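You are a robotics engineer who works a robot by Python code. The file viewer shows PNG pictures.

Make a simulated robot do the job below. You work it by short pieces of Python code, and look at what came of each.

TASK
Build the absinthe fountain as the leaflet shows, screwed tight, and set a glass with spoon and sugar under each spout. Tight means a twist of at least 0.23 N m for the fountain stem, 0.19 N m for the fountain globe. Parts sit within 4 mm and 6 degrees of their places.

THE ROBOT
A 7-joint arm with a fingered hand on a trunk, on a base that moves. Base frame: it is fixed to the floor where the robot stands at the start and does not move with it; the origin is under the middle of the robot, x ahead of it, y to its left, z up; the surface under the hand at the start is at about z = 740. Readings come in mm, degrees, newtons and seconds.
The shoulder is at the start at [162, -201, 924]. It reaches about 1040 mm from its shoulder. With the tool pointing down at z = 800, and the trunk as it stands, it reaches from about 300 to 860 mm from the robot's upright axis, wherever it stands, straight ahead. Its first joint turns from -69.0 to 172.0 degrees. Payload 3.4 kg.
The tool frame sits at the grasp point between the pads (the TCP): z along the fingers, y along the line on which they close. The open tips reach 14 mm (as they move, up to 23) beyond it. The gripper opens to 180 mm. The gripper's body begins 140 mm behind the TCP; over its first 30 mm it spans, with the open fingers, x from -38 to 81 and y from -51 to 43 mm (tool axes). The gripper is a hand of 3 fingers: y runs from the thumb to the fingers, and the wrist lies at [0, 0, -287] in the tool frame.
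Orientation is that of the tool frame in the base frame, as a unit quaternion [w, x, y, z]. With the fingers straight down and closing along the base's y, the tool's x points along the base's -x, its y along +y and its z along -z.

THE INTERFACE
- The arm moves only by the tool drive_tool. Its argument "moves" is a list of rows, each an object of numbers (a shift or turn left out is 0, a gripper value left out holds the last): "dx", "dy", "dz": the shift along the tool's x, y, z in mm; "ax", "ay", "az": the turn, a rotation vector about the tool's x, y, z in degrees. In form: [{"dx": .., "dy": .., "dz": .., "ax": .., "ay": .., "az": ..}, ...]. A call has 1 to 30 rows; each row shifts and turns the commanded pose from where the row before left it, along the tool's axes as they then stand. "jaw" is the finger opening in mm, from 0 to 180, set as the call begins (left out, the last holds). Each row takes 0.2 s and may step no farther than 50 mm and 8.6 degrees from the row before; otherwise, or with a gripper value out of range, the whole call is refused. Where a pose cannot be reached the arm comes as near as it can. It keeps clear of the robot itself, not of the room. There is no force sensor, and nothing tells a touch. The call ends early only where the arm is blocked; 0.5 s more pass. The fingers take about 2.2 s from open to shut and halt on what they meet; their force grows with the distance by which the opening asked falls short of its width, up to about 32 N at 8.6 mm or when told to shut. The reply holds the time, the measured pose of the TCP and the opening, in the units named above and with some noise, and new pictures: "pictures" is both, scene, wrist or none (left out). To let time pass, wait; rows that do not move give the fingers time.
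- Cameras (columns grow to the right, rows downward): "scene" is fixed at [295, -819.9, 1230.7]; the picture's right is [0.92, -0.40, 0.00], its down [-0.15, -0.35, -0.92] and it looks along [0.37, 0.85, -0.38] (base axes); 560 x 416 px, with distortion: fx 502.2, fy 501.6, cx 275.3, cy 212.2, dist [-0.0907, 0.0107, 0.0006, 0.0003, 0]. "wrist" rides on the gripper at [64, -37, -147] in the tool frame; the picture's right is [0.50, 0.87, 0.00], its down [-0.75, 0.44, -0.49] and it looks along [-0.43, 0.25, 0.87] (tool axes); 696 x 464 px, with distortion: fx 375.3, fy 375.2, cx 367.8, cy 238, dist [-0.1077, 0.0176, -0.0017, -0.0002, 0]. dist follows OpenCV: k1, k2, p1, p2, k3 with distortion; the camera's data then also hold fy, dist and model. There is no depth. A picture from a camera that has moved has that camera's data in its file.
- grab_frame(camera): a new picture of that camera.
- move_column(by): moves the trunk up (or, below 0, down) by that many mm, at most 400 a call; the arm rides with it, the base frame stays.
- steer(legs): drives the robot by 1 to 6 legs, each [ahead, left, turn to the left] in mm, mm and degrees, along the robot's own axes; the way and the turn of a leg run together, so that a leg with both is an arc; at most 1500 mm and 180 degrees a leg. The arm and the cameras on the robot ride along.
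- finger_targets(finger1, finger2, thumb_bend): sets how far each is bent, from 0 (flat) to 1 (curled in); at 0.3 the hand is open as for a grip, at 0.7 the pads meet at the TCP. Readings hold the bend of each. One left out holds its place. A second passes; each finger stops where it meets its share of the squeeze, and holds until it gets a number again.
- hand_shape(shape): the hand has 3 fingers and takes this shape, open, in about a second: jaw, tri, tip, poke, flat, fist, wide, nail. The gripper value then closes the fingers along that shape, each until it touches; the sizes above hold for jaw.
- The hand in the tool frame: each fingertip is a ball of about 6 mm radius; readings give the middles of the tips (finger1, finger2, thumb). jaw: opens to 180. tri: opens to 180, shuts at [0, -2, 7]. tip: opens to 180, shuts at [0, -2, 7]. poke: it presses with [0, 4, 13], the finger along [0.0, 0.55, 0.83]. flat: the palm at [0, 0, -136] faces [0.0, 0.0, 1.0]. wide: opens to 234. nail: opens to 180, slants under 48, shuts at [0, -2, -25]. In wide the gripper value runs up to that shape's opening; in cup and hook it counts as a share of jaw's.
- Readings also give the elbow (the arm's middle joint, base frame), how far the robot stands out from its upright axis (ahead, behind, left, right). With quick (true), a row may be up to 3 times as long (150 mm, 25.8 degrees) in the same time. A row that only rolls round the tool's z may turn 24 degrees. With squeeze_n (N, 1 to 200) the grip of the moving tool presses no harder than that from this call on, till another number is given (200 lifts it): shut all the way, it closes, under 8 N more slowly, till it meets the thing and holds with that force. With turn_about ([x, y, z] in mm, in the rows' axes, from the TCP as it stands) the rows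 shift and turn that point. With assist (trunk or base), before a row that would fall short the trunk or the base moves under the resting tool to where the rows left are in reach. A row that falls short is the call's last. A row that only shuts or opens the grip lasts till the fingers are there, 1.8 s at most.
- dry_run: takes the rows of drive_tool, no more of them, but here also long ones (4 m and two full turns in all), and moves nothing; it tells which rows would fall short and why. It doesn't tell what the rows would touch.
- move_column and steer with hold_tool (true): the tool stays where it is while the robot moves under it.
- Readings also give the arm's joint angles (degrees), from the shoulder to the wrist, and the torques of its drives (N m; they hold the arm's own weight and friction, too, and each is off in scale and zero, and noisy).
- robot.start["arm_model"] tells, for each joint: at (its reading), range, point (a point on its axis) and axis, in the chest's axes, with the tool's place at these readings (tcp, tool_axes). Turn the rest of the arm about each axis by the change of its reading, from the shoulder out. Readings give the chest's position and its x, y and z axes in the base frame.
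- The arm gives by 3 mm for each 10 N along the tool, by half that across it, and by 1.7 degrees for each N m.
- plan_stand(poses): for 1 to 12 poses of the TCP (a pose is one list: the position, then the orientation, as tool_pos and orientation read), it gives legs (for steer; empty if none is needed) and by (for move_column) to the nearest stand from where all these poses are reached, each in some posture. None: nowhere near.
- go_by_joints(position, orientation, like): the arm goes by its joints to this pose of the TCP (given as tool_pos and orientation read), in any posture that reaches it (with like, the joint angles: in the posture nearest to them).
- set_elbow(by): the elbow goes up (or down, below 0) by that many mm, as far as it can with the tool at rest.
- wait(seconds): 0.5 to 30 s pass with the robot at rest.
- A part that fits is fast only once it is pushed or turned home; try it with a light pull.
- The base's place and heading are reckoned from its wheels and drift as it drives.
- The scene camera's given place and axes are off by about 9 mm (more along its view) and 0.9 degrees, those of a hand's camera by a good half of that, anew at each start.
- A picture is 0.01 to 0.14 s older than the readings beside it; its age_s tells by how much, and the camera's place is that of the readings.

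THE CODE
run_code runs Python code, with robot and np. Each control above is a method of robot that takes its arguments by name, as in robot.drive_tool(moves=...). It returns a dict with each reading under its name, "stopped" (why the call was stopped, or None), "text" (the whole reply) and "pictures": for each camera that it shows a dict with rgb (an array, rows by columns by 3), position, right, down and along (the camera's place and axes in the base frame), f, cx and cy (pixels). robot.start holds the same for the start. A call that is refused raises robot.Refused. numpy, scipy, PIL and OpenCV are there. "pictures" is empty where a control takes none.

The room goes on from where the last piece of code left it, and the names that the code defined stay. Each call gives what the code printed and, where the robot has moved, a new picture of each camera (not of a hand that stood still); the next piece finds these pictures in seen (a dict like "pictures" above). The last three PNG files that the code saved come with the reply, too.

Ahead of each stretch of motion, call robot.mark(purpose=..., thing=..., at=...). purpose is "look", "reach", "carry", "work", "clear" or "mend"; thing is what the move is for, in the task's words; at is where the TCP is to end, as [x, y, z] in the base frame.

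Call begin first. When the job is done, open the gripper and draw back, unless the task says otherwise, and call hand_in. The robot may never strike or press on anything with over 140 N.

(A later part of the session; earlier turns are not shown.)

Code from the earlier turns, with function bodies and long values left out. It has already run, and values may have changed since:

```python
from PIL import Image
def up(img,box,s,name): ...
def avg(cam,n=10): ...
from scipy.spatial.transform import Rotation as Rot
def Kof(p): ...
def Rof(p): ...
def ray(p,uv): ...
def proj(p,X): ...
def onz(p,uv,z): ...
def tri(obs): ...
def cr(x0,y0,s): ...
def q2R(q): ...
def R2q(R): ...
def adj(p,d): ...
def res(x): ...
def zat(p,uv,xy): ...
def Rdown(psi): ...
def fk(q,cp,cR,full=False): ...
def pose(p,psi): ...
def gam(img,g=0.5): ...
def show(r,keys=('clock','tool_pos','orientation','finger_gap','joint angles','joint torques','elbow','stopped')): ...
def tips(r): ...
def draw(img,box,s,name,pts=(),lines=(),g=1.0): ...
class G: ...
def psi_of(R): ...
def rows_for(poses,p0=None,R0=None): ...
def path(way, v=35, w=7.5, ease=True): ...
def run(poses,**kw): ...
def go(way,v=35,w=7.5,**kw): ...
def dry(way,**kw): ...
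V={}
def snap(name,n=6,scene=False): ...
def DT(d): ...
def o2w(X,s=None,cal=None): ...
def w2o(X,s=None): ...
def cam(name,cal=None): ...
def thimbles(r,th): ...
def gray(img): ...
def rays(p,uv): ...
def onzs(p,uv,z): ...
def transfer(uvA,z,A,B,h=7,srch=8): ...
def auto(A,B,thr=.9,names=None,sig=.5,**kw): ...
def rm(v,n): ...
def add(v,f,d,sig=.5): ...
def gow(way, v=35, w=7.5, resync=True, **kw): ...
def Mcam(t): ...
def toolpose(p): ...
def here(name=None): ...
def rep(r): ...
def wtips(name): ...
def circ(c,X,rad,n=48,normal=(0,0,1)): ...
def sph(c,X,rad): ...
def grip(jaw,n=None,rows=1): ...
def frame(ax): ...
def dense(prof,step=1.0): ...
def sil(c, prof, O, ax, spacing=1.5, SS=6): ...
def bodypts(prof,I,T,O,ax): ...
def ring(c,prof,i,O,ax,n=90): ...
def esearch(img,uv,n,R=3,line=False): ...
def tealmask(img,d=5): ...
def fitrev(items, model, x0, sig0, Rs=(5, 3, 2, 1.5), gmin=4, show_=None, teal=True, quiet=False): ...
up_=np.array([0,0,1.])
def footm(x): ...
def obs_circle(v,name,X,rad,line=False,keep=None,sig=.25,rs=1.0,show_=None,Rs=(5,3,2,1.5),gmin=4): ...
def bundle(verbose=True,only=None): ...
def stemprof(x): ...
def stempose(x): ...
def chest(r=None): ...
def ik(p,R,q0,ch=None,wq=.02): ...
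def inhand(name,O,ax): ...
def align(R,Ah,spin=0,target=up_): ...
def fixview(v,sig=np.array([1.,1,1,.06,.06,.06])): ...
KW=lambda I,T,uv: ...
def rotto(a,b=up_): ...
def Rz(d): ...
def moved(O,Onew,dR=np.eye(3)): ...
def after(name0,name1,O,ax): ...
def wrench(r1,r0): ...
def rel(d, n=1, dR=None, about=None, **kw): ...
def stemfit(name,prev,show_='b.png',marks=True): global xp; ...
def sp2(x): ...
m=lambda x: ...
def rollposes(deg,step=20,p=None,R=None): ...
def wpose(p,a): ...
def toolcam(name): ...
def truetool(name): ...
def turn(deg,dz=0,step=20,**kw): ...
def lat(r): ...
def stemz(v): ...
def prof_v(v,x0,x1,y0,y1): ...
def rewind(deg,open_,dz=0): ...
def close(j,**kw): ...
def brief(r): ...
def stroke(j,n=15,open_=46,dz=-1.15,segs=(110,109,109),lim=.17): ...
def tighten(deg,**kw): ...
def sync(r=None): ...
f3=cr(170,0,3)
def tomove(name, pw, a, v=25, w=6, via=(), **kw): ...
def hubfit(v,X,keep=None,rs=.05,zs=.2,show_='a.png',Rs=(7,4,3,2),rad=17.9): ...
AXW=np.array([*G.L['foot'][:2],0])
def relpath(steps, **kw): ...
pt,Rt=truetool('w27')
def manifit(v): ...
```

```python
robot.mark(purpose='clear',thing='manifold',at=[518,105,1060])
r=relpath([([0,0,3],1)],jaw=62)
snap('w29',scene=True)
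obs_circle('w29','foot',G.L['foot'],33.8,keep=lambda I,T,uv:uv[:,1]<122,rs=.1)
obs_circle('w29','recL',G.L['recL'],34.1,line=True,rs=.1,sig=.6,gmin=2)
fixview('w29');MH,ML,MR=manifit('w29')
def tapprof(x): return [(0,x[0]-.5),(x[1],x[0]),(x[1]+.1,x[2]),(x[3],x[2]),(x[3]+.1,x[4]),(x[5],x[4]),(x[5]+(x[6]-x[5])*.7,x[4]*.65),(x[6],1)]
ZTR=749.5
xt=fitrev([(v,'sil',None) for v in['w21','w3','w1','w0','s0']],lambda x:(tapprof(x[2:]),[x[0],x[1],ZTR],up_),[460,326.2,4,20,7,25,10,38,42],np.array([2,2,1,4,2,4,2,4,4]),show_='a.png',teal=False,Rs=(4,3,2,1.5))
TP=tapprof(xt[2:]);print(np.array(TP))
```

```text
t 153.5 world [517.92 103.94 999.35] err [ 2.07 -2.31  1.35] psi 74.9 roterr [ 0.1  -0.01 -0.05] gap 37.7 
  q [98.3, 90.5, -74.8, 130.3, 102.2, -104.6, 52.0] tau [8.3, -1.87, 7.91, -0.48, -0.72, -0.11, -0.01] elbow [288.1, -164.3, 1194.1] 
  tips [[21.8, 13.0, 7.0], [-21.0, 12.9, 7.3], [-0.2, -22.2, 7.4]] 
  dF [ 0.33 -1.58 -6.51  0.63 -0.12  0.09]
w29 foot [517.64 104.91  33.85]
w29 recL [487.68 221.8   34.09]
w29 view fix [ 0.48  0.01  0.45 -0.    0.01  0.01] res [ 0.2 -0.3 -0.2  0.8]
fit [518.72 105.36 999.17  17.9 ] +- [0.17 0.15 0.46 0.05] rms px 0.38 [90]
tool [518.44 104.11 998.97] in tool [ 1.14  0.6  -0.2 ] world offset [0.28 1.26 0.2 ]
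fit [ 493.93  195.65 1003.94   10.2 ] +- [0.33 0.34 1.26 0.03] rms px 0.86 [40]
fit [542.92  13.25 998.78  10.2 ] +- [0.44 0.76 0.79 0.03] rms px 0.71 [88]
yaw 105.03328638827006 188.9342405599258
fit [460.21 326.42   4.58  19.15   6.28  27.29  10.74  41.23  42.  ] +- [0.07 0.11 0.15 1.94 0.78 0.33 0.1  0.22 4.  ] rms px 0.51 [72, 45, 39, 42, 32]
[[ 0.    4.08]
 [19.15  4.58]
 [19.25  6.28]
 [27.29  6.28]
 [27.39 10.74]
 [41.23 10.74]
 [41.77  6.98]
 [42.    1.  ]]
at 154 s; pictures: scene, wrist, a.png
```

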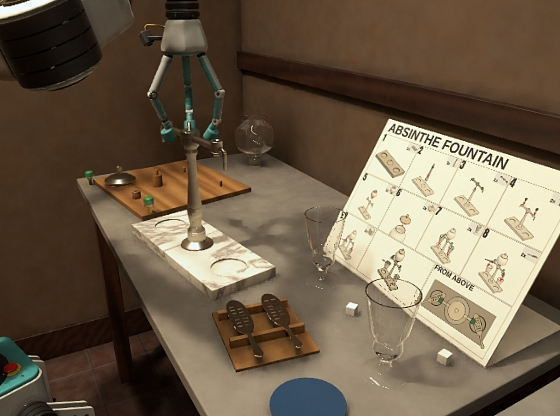

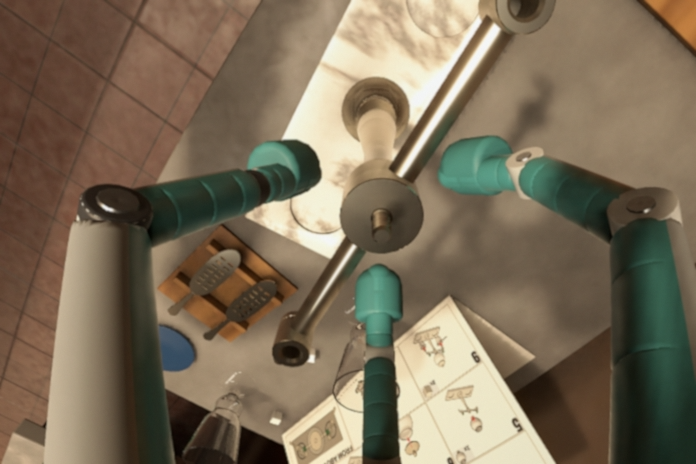

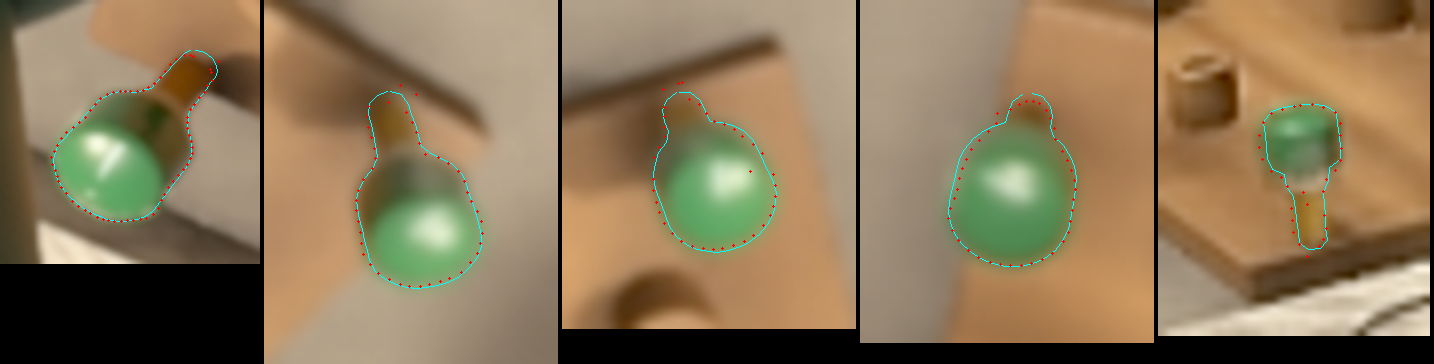

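```python
robot.mark(purpose='reach',thing='tap key',at=[460,326,791])
TA=np.array([460.2,326.4,ZTR])
way=[((518,105,1030),75),((512,140,1055),68),((475,295,1040),35),((461,326,950),17),((460.2,326.4,835),15)]
sync();dry([wpose(*w) for w in way],v=38)
r=gow(way,v=38,jaw=62)
snap('w30',scene=True);c=cam('w30')
def tapfit(v,X,show_='a.png',tilt=1e-4,sz=.1,scene=False,keep=None,Rs=(8,5,3,2),sxy=4,teal=False):
    it=[(v,'sil',keep)]+([('s_'+v,'sil',lambda I,T,uv:I<2.9)] if scene else [])
    x=fitrev(it,lambda x:(TP,x[:3]-34*np.array([x[3],x[4],0]),np.array([x[3],x[4],1])),[*X,0,0],np.array([sxy,sxy,sz,tilt,tilt]),show_=show_,teal=teal,Rs=Rs)
    p,R=truetool(v);print('tool',p,'knob - tool',x[:3]+[0,0,34]-p,'tilt',np.degrees(x[3:]));return x
x=tapfit('w30',TA)
draw(c['rgb'],(100,0,660,464),2,'b.png',pts=proj(c,list(G.L.values())),g=.9);
```

```text
every row is in reach
fingertips at the last pose, as now bent (base frame): [[433.0, 354.0, 829.0], [493.0, 338.0, 827.0], [449.0, 294.0, 827.0]]
t 157.1 world [458.89 330.5  834.83] err [-1.28  4.11 -0.17] psi 14.6 roterr [-0.07  0.11 -0.4 ] gap 61.4 
  q [80.5, 61.8, -85.6, 136.9, 79.5, -89.5, 25.4] tau [15.05, 2.11, 7.49, 1.78, -0.63, 0.04, -0.08] elbow [422.1, -35.8, 1134.7] 
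  tips [[31.6, 18.1, 6.7], [-31.8, 19.0, 8.0], [-0.3, -37.0, 7.3]] 
fit [461.6  327.88 749.53   0.     0.  ] +- [0.09 0.07 0.12 0.   0.  ] rms px 0.57 [77]
tool [458.89 330.5  834.83] knob - tool [  2.71  -2.62 -51.29] tilt [0. 0.]
at 157 s; pictures: scene, wrist, a.png, b.png
```

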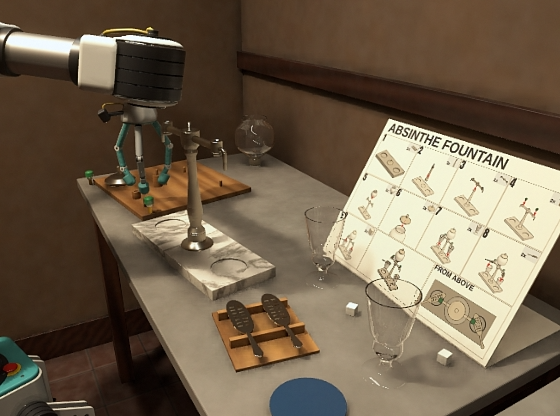

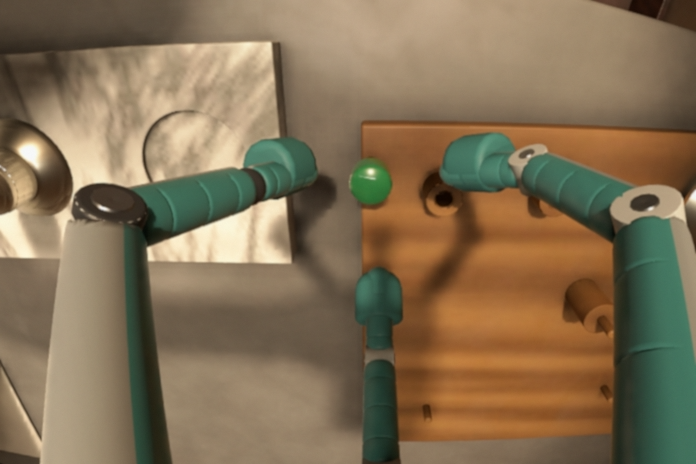

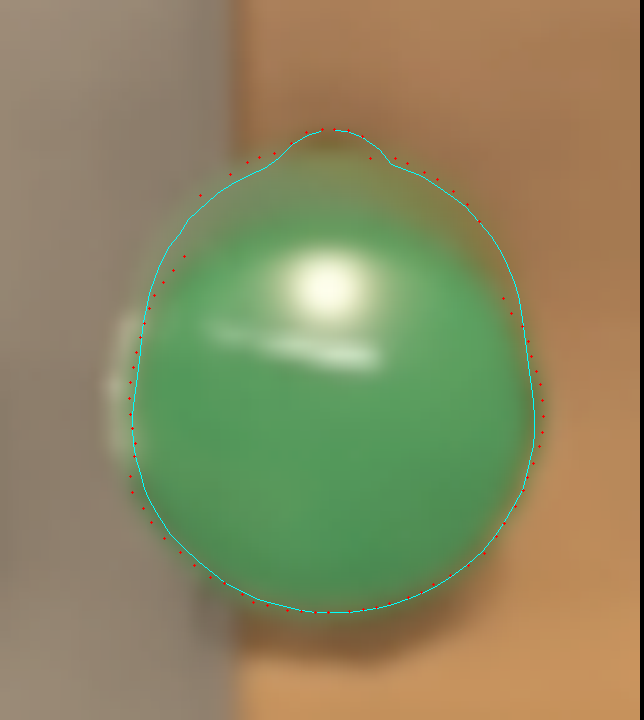

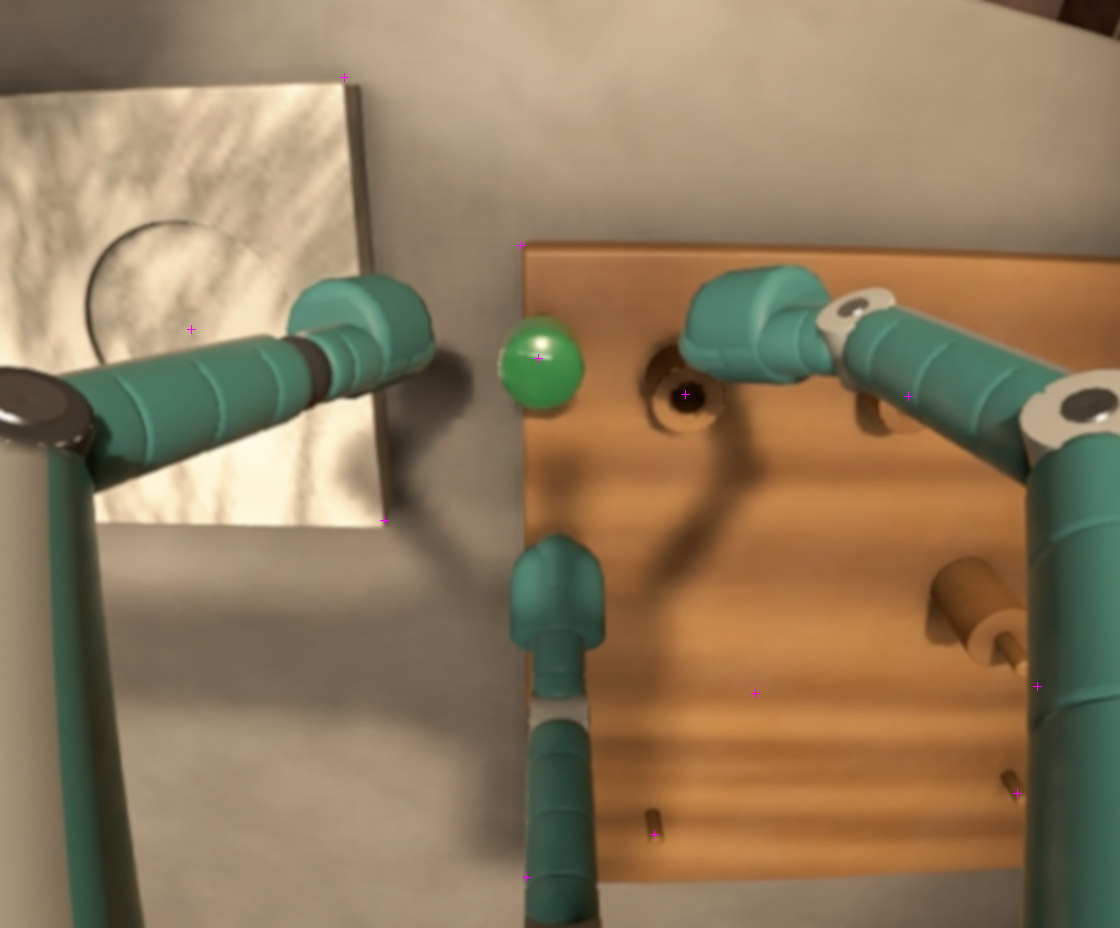

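```python
add('w30',cr(100,0,2),{'marb_nl':(345,84),'marb_fl':(384,527),'tray_nr':(525,248),'cup1':(687,397),'pin1':(655,838)},.6)
fixview('w30')
TP=[(0,3.9),(19,4.4),(19.1,6.5),(27.2,6.5),(27.3,11),(40.8,11),(41.8,7),(42.3,1)]
r=relpath([([2.5,-2.6,-22],2),([0,0,-16],2),([0,0,-6.3],1)],jaw=46)
snap('w31',scene=True)
x=tapfit('w31',TA+[1,1,0],sz=1.5)
```

```text
w30 view fix [-0.51 -1.43  0.36  0.03 -0.01  0.01] res [-0.  -2.1  1.4 -2.  -1.6  1.6 -0.   1.5 -0.  -0.4]
t 158.4 world [458.79 326.52 790.64] err [-3.89  2.75 -0.06] psi 14.7 roterr [-0.04  0.16 -0.28] gap 46.1 
  q [76.2, 61.5, -89.4, 134.8, 72.8, -85.3, 24.4] tau [14.51, 3.28, 7.81, 2.76, -0.75, 0.08, -0.14] elbow [418.7, -36.2, 1117.0] 
  tips [[25.3, 14.2, 7.1], [-24.9, 15.8, 7.1], [0.0, -28.6, 7.4]] 
  dF [ 2.72  3.9  -1.06 -1.17  0.82 -0.06]
fit [460.22 327.2  750.    -0.    -0.  ] +- [0.23 0.09 0.44 0.   0.  ] rms px 0.53 [111]
tool [458.79 326.52 790.64] knob - tool [ 1.43  0.68 -6.65] tilt [-0. -0.]
at 158 s; pictures: scene, wrist, a.png
```

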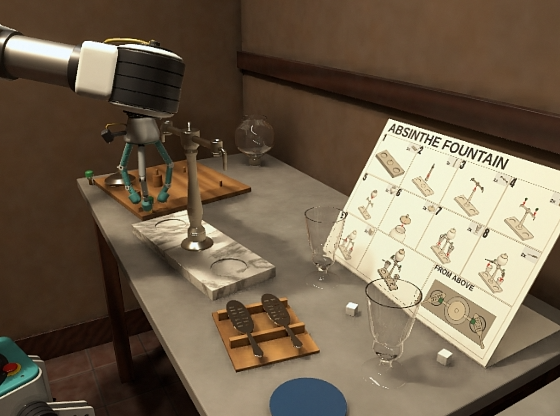

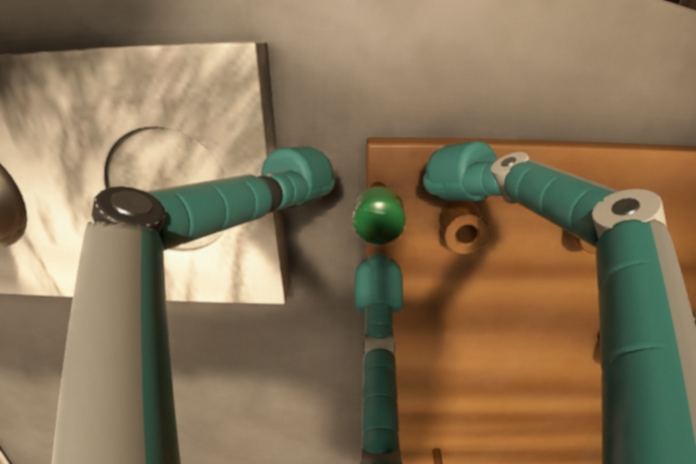

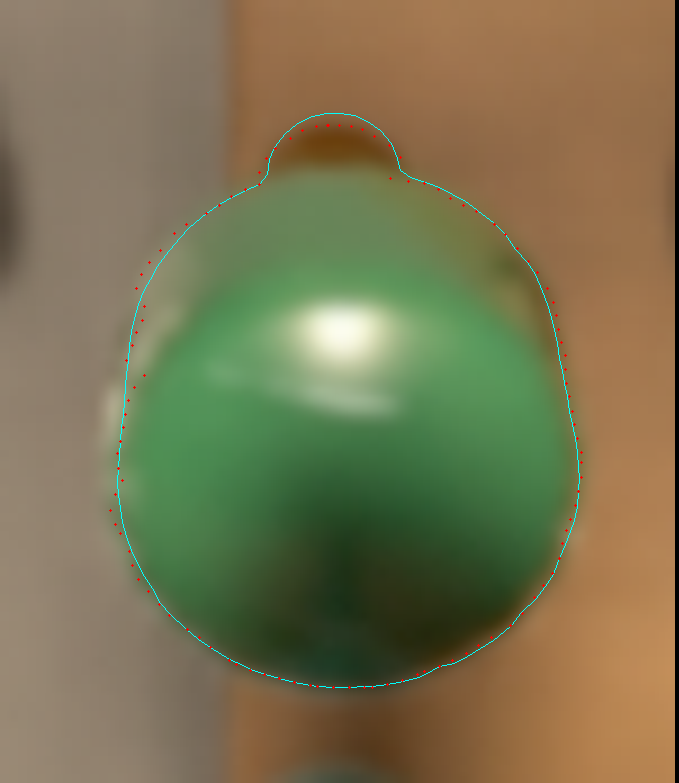

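```python
r=relpath([([1.4,.7,0],1)],jaw=36)
r=close(10,squeeze_n=6);brief(r)
snap('w32');x=tapfit('w32',TA+[0,.5,0],sz=1.5,tilt=.05,teal=True,show_=None)
robot.mark(purpose='carry',thing='tap key',at=[494,197,1020])
r=relpath([([0,0,30],3)]);brief(r)
snap('w33',scene=True);pt,Rt=truetool('w33');x=tapfit('w33',pt+[0,0,-41],sz=1.5,tilt=.05,teal=True)
draw(V['s_w33'][0]['rgb'],(110,140,190,215),10,'b.png',g=.7);
```

```text
t 159.2 world [462.2  326.85 789.12] err [-1.88  2.37 -1.58] psi 14.6 roterr [-0.09  0.12 -0.37] gap 35.8 
  q [76.2, 61.5, -89.3, 134.5, 72.8, -85.3, 24.2] tau [15.65, 3.64, 7.87, 3.3, -0.68, -0.11, -0.11] elbow [421.3, -32.1, 1119.0] 
  tips [[18.8, 10.8, 6.1], [-19.0, 11.4, 6.4], [-0.1, -23.5, 6.7]] 
  dF [ 1.2   1.19 -2.44 -0.11  0.15  0.03]
t 160.0 q7 24.2 tau7 -0.11 gap 21.1 rad [15.1 15.9 16.1] lat [ 0.5 -0.2 -0.3] tipz [7.  6.8 6.3] pos [462.6, 326.6, 791.3] 
fit [461.44 327.23 750.13   0.    -0.01] +- [0.54 0.34 1.44 0.01 0.01] rms px 0.29 [24]
tool [460.89 326.87 791.43] knob - tool [ 0.55  0.36 -7.3 ] tilt [ 0.01 -0.33]
t 161.1 world [462.46 327.64 821.07] err [-1.62  3.15  0.37] psi 14.7 roterr [-0.17  0.13 -0.3 ] gap 21.0 
  q [78.9, 61.8, -86.7, 135.8, 77.1, -88.0, 24.4] tau [15.78, 2.46, 7.99, 2.21, -0.66, -0.17, -0.07] elbow [420.5, -37.8, 1129.0] 
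  tips [[12.8, 8.0, 7.0], [-13.7, 8.1, 6.8], [-0.2, -15.0, 7.3]] 
  dF [-1.83 -1.11 -1.4   0.56 -0.72  0.04]
t 161.1 q7 24.4 tau7 -0.07 gap 21.0 rad [15.1 15.9 15. ] lat [ 0.5 -0.2 -0.2] tipz [7.  6.8 7.3] pos [463.1, 328.5, 820.7] 
fit [462.76 328.12 780.39  -0.     0.  ] +- [0.57 0.33 1.59 0.01 0.01] rms px 0.38 [22]
tool [462.46 327.64 821.07] knob - tool [ 0.3   0.47 -6.67] tilt [-0.22  0.2 ]
at 161 s; pictures: scene, wrist, a.png, b.png
```

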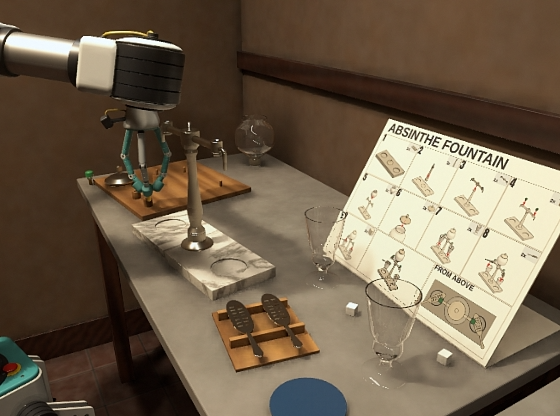

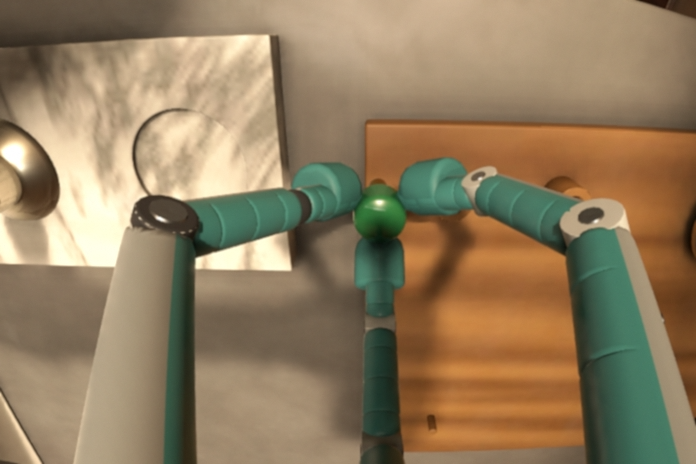

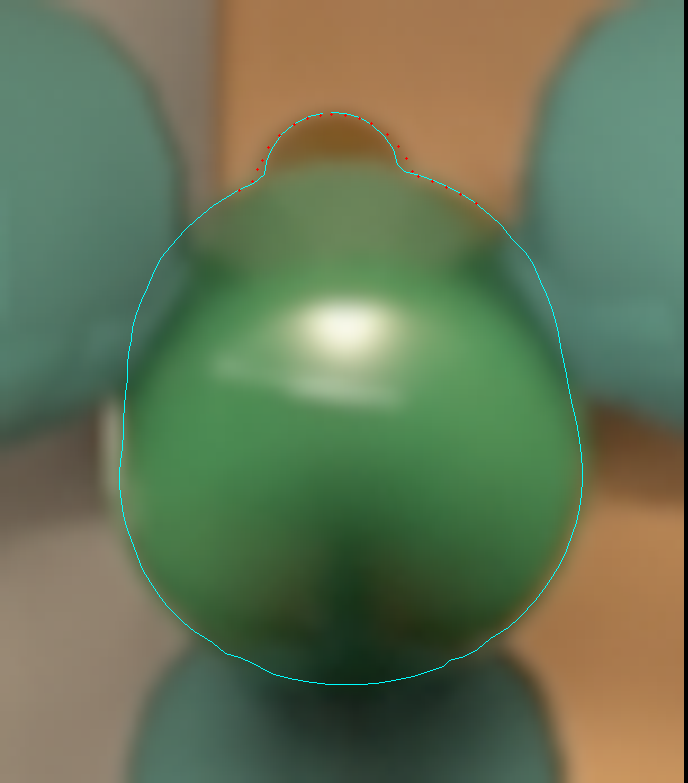

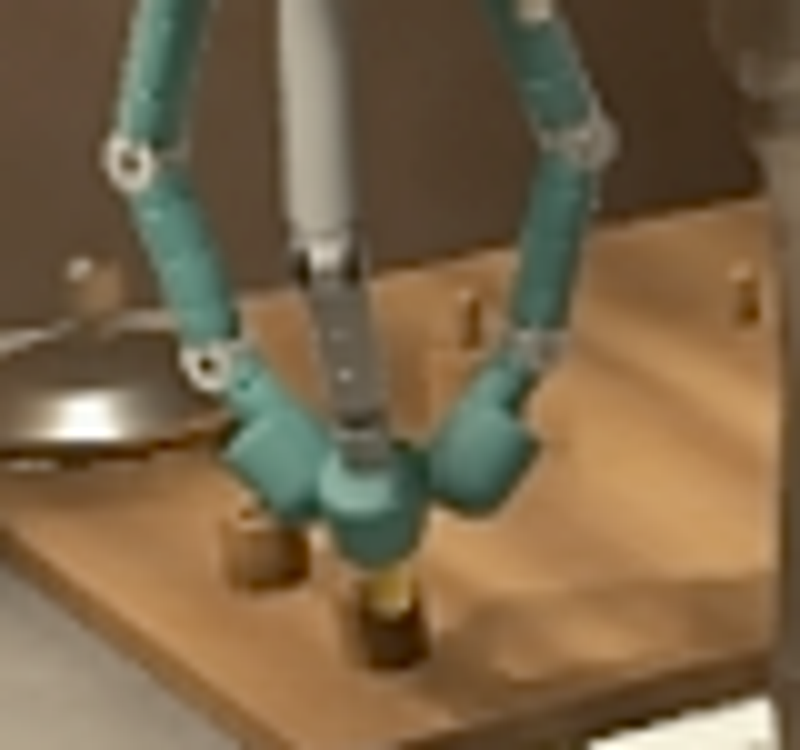

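```python
VR=np.array([542.3,13.3,998.5]);VL=np.array([494.4,197.1,998.5])
robot.mark(purpose='carry',thing='tap key',at=[542,13,1020])
way=[((460,325,960),15),((462,300,1055),15),((480,200,1078),15),((535,45,1072),15),(VR+[0,0,54],15)]
sync();dry([wpose(*w) for w in way],v=38)
r=gow(way,v=38)
snap('w34',scene=True);c=cam('w34');pt,Rt=truetool('w34')
TP=[(0,3.6),(1,4.3),(19,4.6),(19.1,6.5),(27.2,6.5),(27.3,11),(40.8,11),(41.8,7),(42.3,1)]
draw(c['rgb'],(320,130,440,260),8,'a.png',pts=proj(c,[VR]),g=.8);
draw(V['s_w34'][0]['rgb'],(175,95,255,175),10,'b.png',g=.7);
```

```text
would fall short: row 13 (row 13: joint 6 at its end (1 is at the shoulder); short by 23.0 mm and 0.0 degrees; another posture of the arm reaches the last pose; with assist the robot looks for a place from which the rows are in reach)
fingertips at the last pose, as now bent (base frame): [[528.0, 23.0, 1046.0], [553.0, 16.0, 1046.0], [535.0, -3.0, 1046.0]]
t 164.5 world [ 539.38   13.3  1051.  ] err [-2.92  0.02 -1.5 ] psi 15.1 roterr [0.13 0.29 0.06] gap 20.8 
  q [98.6, 94.9, -67.5, 119.6, 103.4, -113.2, -21.8] tau [6.99, -1.32, 7.79, -0.86, -0.73, -0.03, -0.08] elbow [259.0, -179.3, 1195.4] 
  tips [[12.8, 8.0, 7.0], [-13.7, 8.1, 6.8], [-0.2, -15.0, 7.3]]
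at 165 s; pictures: scene, wrist, a.png, b.png
```

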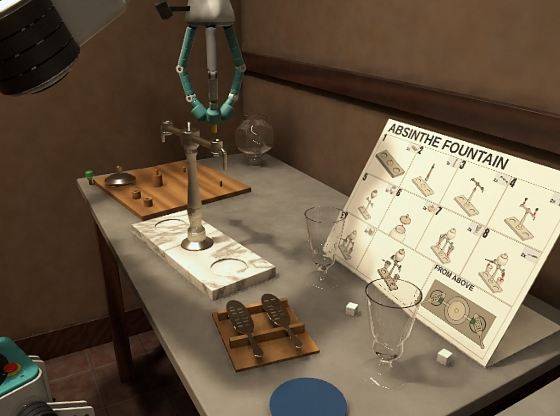

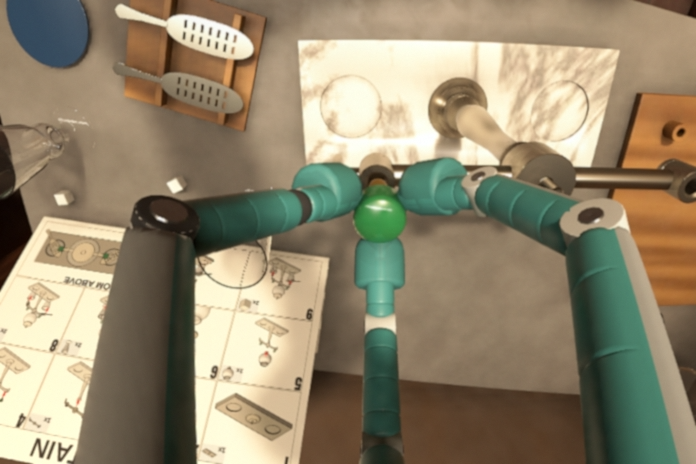

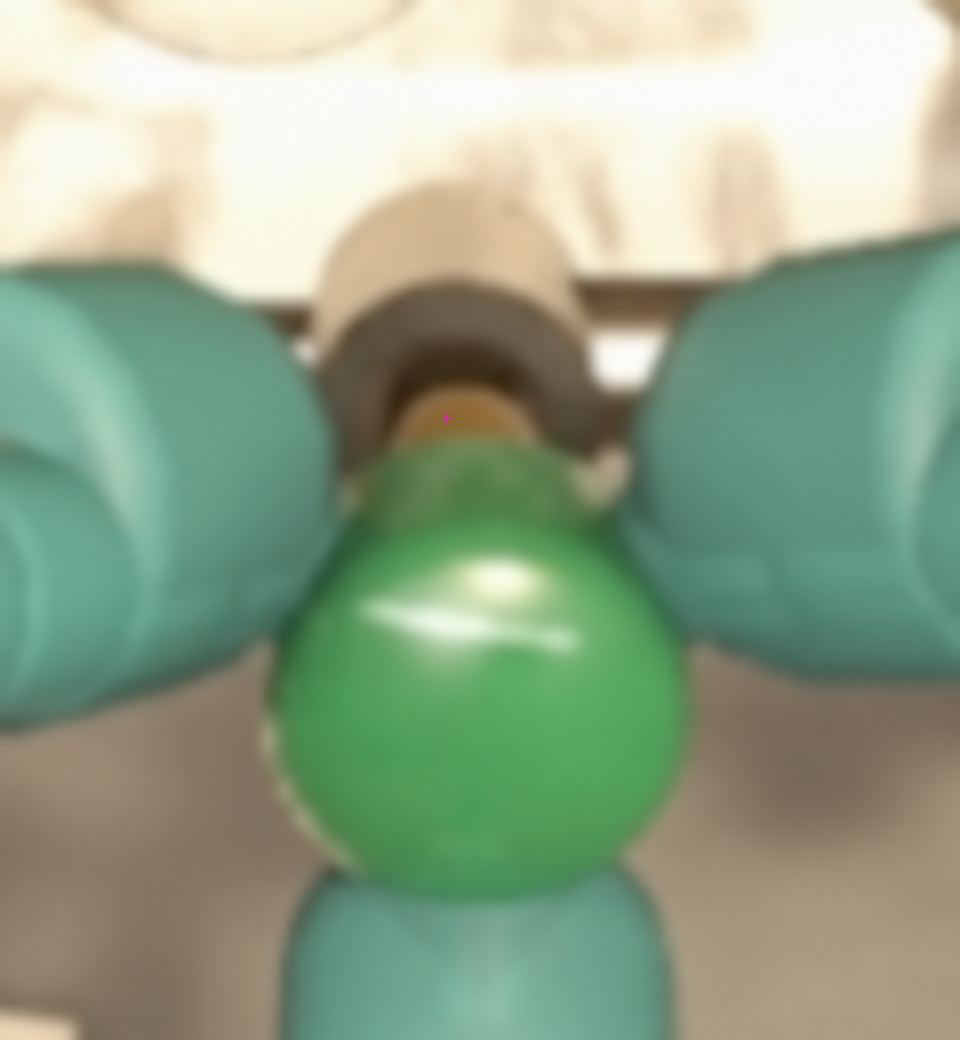

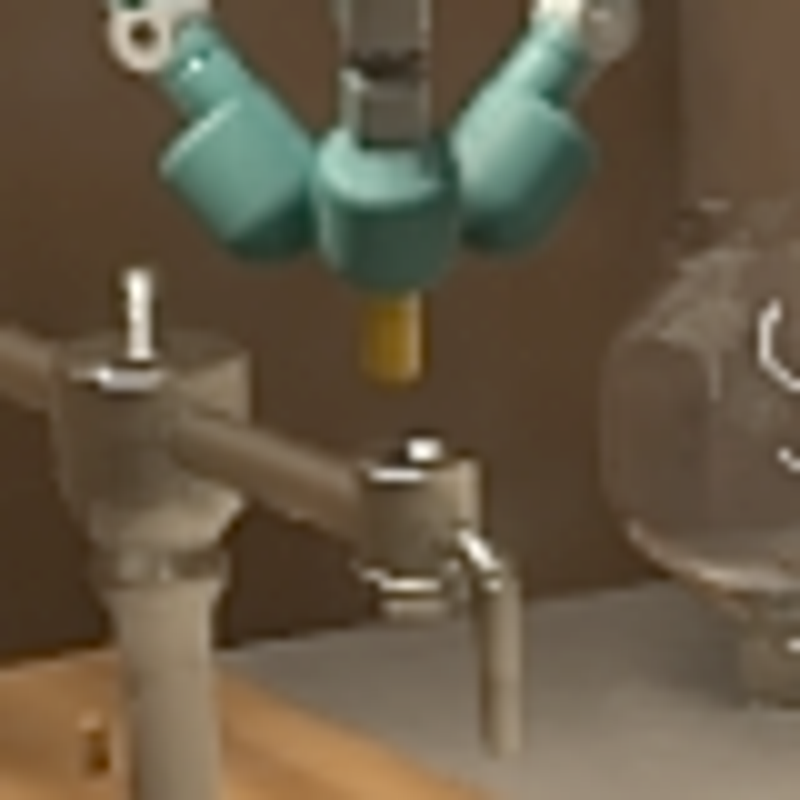

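```python
def safe(way,v=38,w=7.5,**kw):
    sync();ps=path([wpose(*x) for x in way],v,w);t=robot.dry_run(moves=rows_for(ps[:30]))['text']
    if not t.startswith('every row'): print('NOT RUN:',t);return None
    r=run(ps,**kw);rep(r);return r
obs_circle('w34','foot',G.L['foot'],33.8,keep=lambda I,T,uv:(uv[:,1]<100)|(uv[:,0]<445),rs=.1)
obs_circle('w34','recL',G.L['recL'],34.1,line=True,rs=.1,sig=.5,gmin=2)
obs_circle('w34','recR',G.L['recR'],34.1,line=True,rs=.1,sig=.5,gmin=2)
fixview('w34');pt,Rt=truetool('w34')
xv=fitrev([('w34',0,lambda I,T,uv:(uv[:,1]<181))],lambda x:([(0,x[3]),(1,x[3])],x[:3],up_),[*VR,10.2],np.array([4,4,.3,.2]),Rs=(5,3,2),show_='a.png',teal=False)
x=tapfit('w34',pt+[.3,.5,-40.7],sz=.7,tilt=.03,keep=lambda I,T,uv:(uv[:,1]<184)|(uv[:,1]>212),show_='b.png',Rs=(3,2,1.5))
print('pin tip',x[:3]-34*np.r_[x[3:],0],'valve',xv)
cs=cam('s_w34');s10=cr(175,95,10)
print('scene pin',zat(cs,s10(392,378),x[:2]),'valve',zat(cs,s10(416,458),xv[:2]),'hub',zat(cs,s10(148,358),AXW[:2]))
```

```text
w34 foot [517.33 105.08  33.86]
w34 recL [487.   222.01  33.74]
w34 recR [547.6  -11.7   34.14]
w34 view fix [ 0.12  0.39  1.03 -0.02 -0.01  0.01] res [ 0.1 -0.2 -0.9  0.6  0.7  0.1]
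fit [543.05  14.2  998.51  10.26] +- [0.2  0.09 0.3  0.14] rms px 0.31 [42]
fit [ 540.85   14.3  1009.96    0.02    0.01] +- [0.39 0.14 0.7  0.01 0.01] rms px 0.60 [69]
tool [ 540.21   13.62 1050.31] knob - tool [ 0.64  0.68 -6.35] tilt [1.14 0.83]
pin tip [ 540.17   13.81 1009.96] valve [543.05  14.2  998.51  10.26]
scene pin [ 539.71   14.63 1010.85] valve [543.22  14.15 996.3 ] hub [518.39 105.18 996.32]
at 165 s; pictures: a.png, b.png
```

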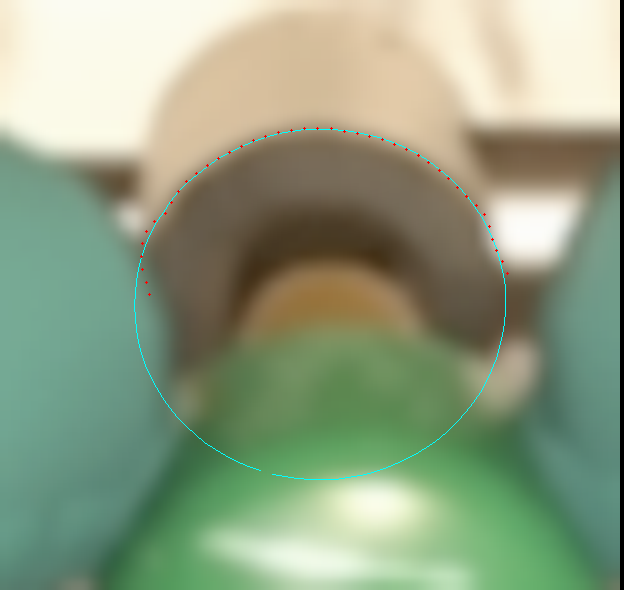

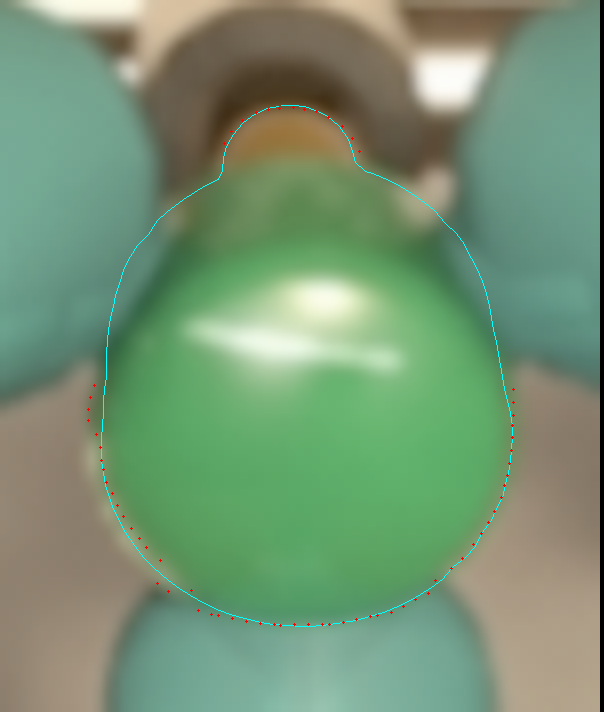

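```python
r=relpath([([3.3,.3,-6],2),([0,0,-3],1),([0,0,-11],4)])
snap('w35',scene=True);pt,Rt=truetool('w35')
x=tapfit('w35',pt+[.6,.7,-40.4],sz=3,tilt=.03,keep=lambda I,T,uv:(uv[:,1]<184)|(uv[:,1]>212),show_='b.png',Rs=(4,3,2,1.5))
draw(V['s_w35'][0]['rgb'],(175,95,255,175),8,'a.png',g=.7);
```

```text
t 166.3 world [ 542.76   11.14 1031.92] err [-2.85 -2.44 -0.58] psi 15.1 roterr [0.11 0.28 0.14] gap 20.8 
  q [96.8, 95.7, -68.9, 120.0, 101.7, -110.4, -22.7] tau [6.02, -0.81, 7.74, 0.2, -0.77, -0.07, -0.12] elbow [255.6, -181.8, 1191.3] 
  tips [[12.8, 8.0, 7.0], [-13.7, 8.1, 6.8], [-0.2, -15.0, 7.3]] 
  dF [ 3.54 -0.41  2.33  0.25  1.11 -0.04]
fit [542.84  11.64 992.66   0.04   0.01] +- [0.66 0.25 1.2  0.01 0.01] rms px 0.63 [72]
tool [ 542.76   11.14 1031.92] knob - tool [ 0.08  0.5  -5.26] tilt [2.45 0.79]
at 166 s; pictures: scene, wrist, b.png, a.png
```

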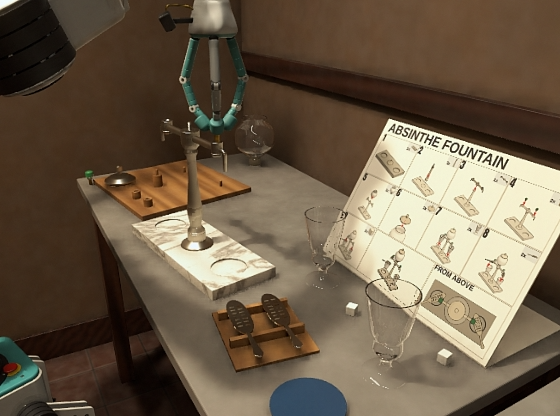

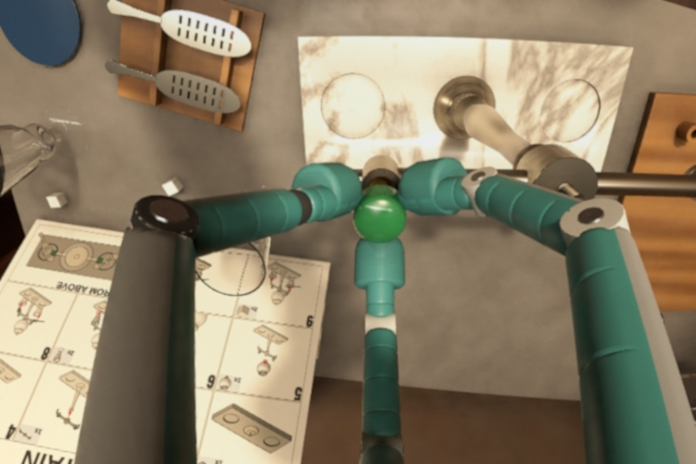

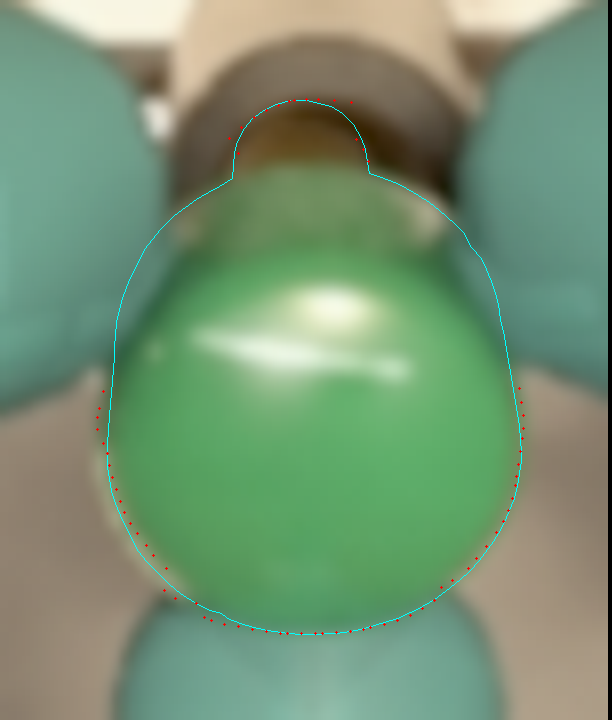

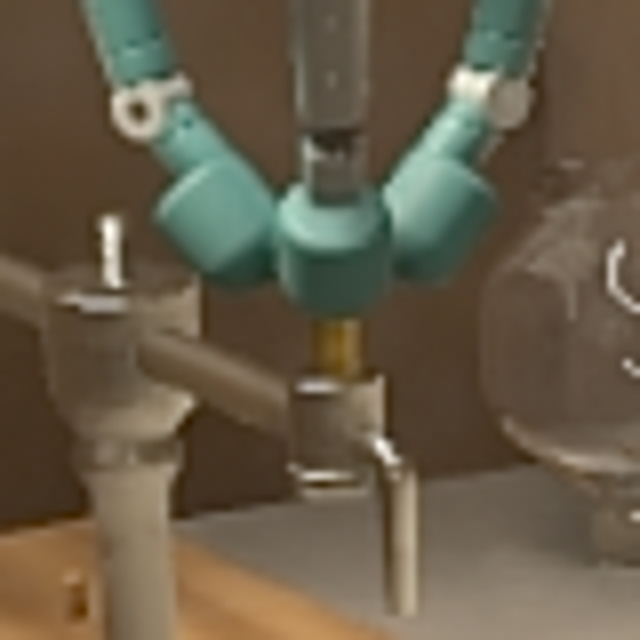

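```python
r=relpath([([-.2,.8,-2],1),([0,0,-11],4)])
snap('w36',scene=True);pt,Rt=truetool('w36')
KT=lambda I,T,uv:(uv[:,1]>205)
x=tapfit('w36',pt+[.6,.7,-40.4],sz=3,tilt=.001,keep=KT,show_='b.png',Rs=(4,3,2,1.5),sxy=.7)
draw(V['s_w36'][0]['rgb'],(175,95,255,175),8,'a.png',g=.7);
```

```text
t 167.7 world [ 543.74   13.79 1018.68] err [-1.66 -0.6  -0.82] psi 15.1 roterr [0.19 0.09 0.1 ] gap 22.3 
  q [95.7, 96.3, -69.9, 120.8, 100.8, -108.4, -22.9] tau [6.48, -0.05, 8.22, -0.63, -0.86, -0.01, -0.08] elbow [252.5, -185.7, 1193.9] 
  tips [[14.4, 8.1, 6.1], [-11.0, 8.0, 6.0], [0.5, -16.0, 7.3]] 
  dF [-0.78  1.85 -1.21 -0.59 -0.2   0.04]
fit [543.06  13.73 980.61  -0.    -0.  ] +- [0.5  0.19 0.92 0.   0.  ] rms px 0.54 [66]
tool [ 543.74   13.79 1018.68] knob - tool [-0.68 -0.07 -4.07] tilt [-0. -0.]
at 168 s; pictures: scene, wrist, b.png, a.png
```

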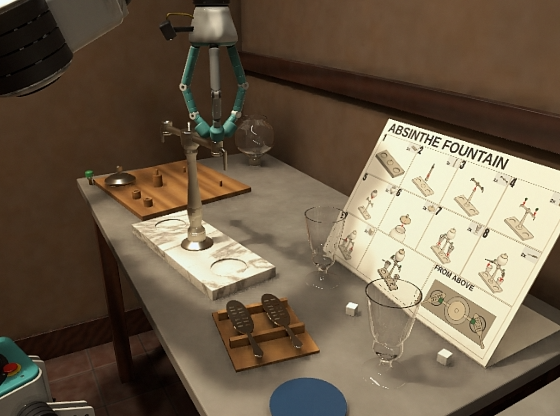

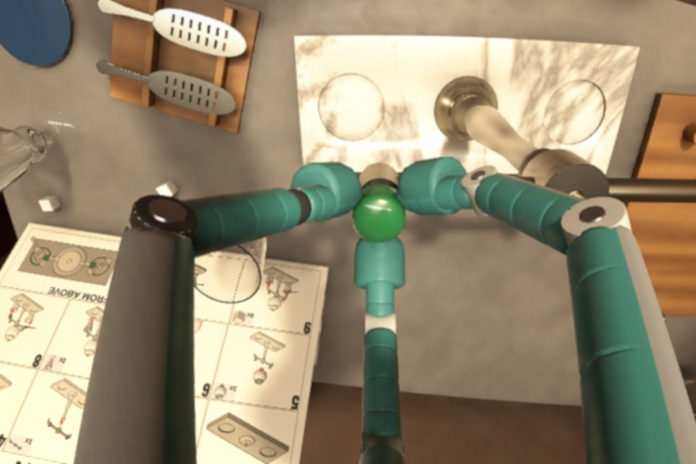

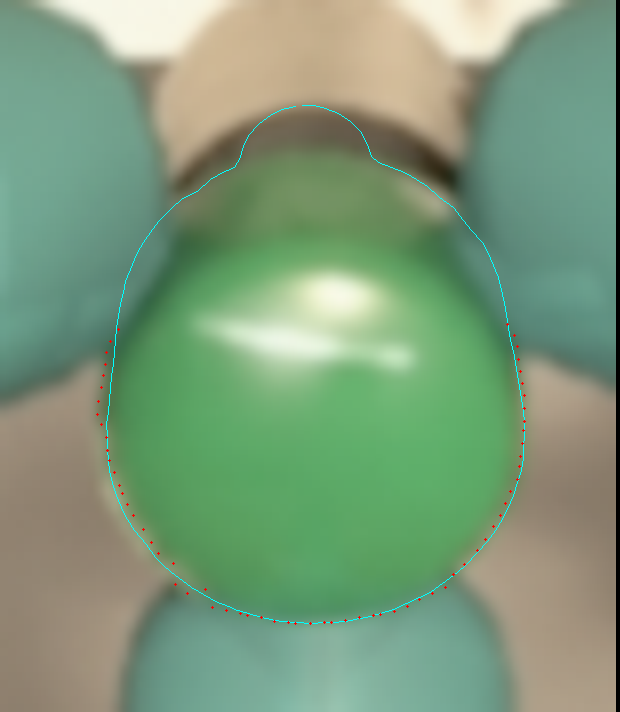

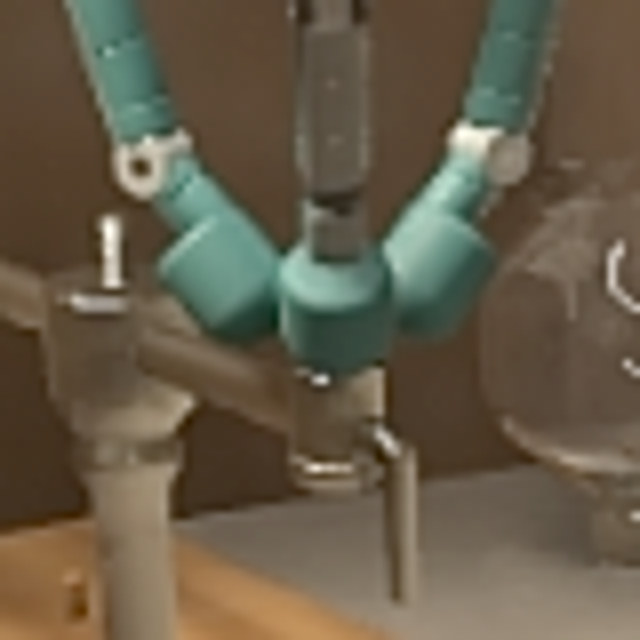

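```python
r=relpath([([0,0,-6],3)])
snap('w37',scene=True);pt,Rt=truetool('w37')
x=tapfit('w37',pt+[-.3,0,-39],sz=3,tilt=.001,keep=KT,show_=None,Rs=(4,3,2,1.5),sxy=.7)
Image.fromarray(np.hstack([draw(V[n][0]['rgb'],(175,105,240,178),8,None,g=.7) for n in['s_w34','s_w36','s_w37']])).save('a.png')
```

```text
t 168.8 world [ 543.12   13.16 1014.38] err [-2.29 -1.23  0.88] psi 15.0 roterr [0.07 0.25 0.03] gap 22.1 
  q [95.1, 96.6, -70.4, 121.0, 100.4, -107.4, -23.1] tau [5.89, -0.02, 8.05, -0.76, -0.55, -0.03, -0.02] elbow [252.3, -186.7, 1194.0] 
  tips [[12.9, 7.4, 6.0], [-13.4, 7.2, 4.8], [0.5, -16.0, 7.3]] 
  dF [-0.   -0.06  0.34 -0.17 -0.26  0.06]
fit [542.56  12.67 976.34  -0.    -0.  ] +- [0.43 0.17 0.81 0.   0.  ] rms px 0.57 [66]
tool [ 543.12   13.16 1014.38] knob - tool [-0.56 -0.49 -4.04] tilt [-0. -0.]
at 169 s; pictures: scene, wrist, a.png
```

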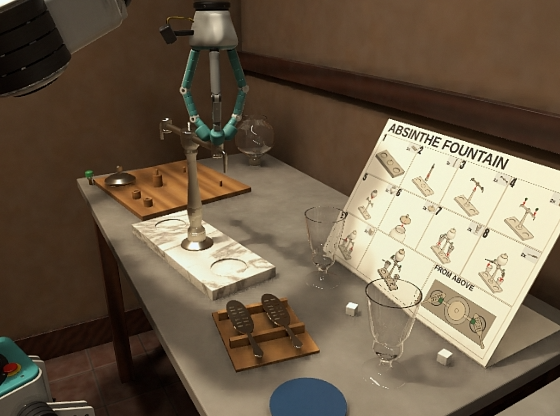

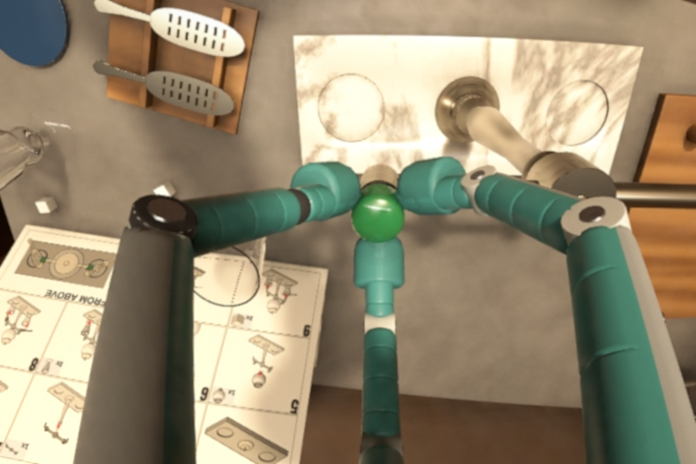

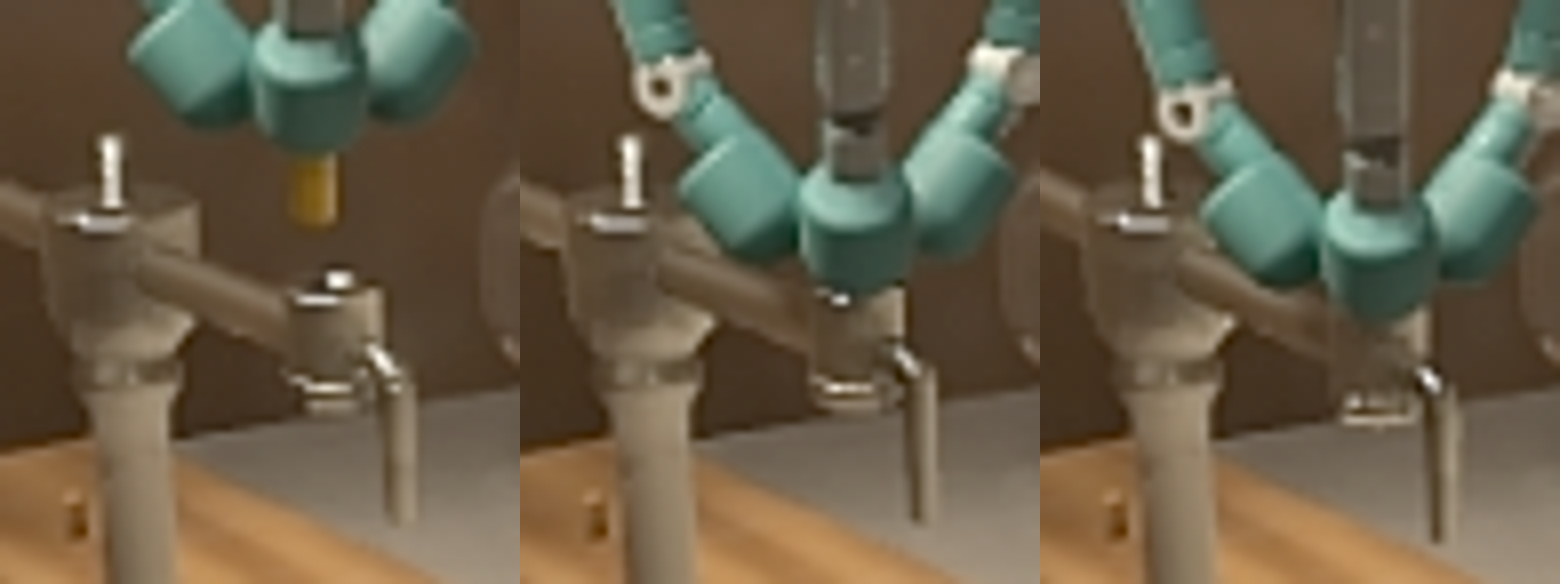

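```python
r=relpath([([0,0,9],3)])
snap('w38',scene=True)
Image.fromarray(np.hstack([draw(V[n][0]['rgb'],(175,105,240,178),8,None,g=.7) for n in['s_w34','s_w36','s_w38']])).save('a.png')
```

```text
t 169.9 world [ 542.88   13.05 1021.21] err [-2.52 -1.33 -1.29] psi 15.1 roterr [0.03 0.24 0.11] gap 22.3 
  q [95.5, 96.2, -69.5, 120.6, 100.9, -108.6, -22.9] tau [7.48, -1.29, 9.01, -0.78, -0.6, -0.21, -0.08] elbow [249.8, -182.7, 1192.0] 
  tips [[12.9, 7.4, 6.0], [-13.4, 7.2, 4.8], [0.5, -16.0, 7.3]] 
  dF [-1.78 -1.61 -4.8   0.48 -0.77 -0.06]
at 170 s; pictures: scene, wrist, a.png
```

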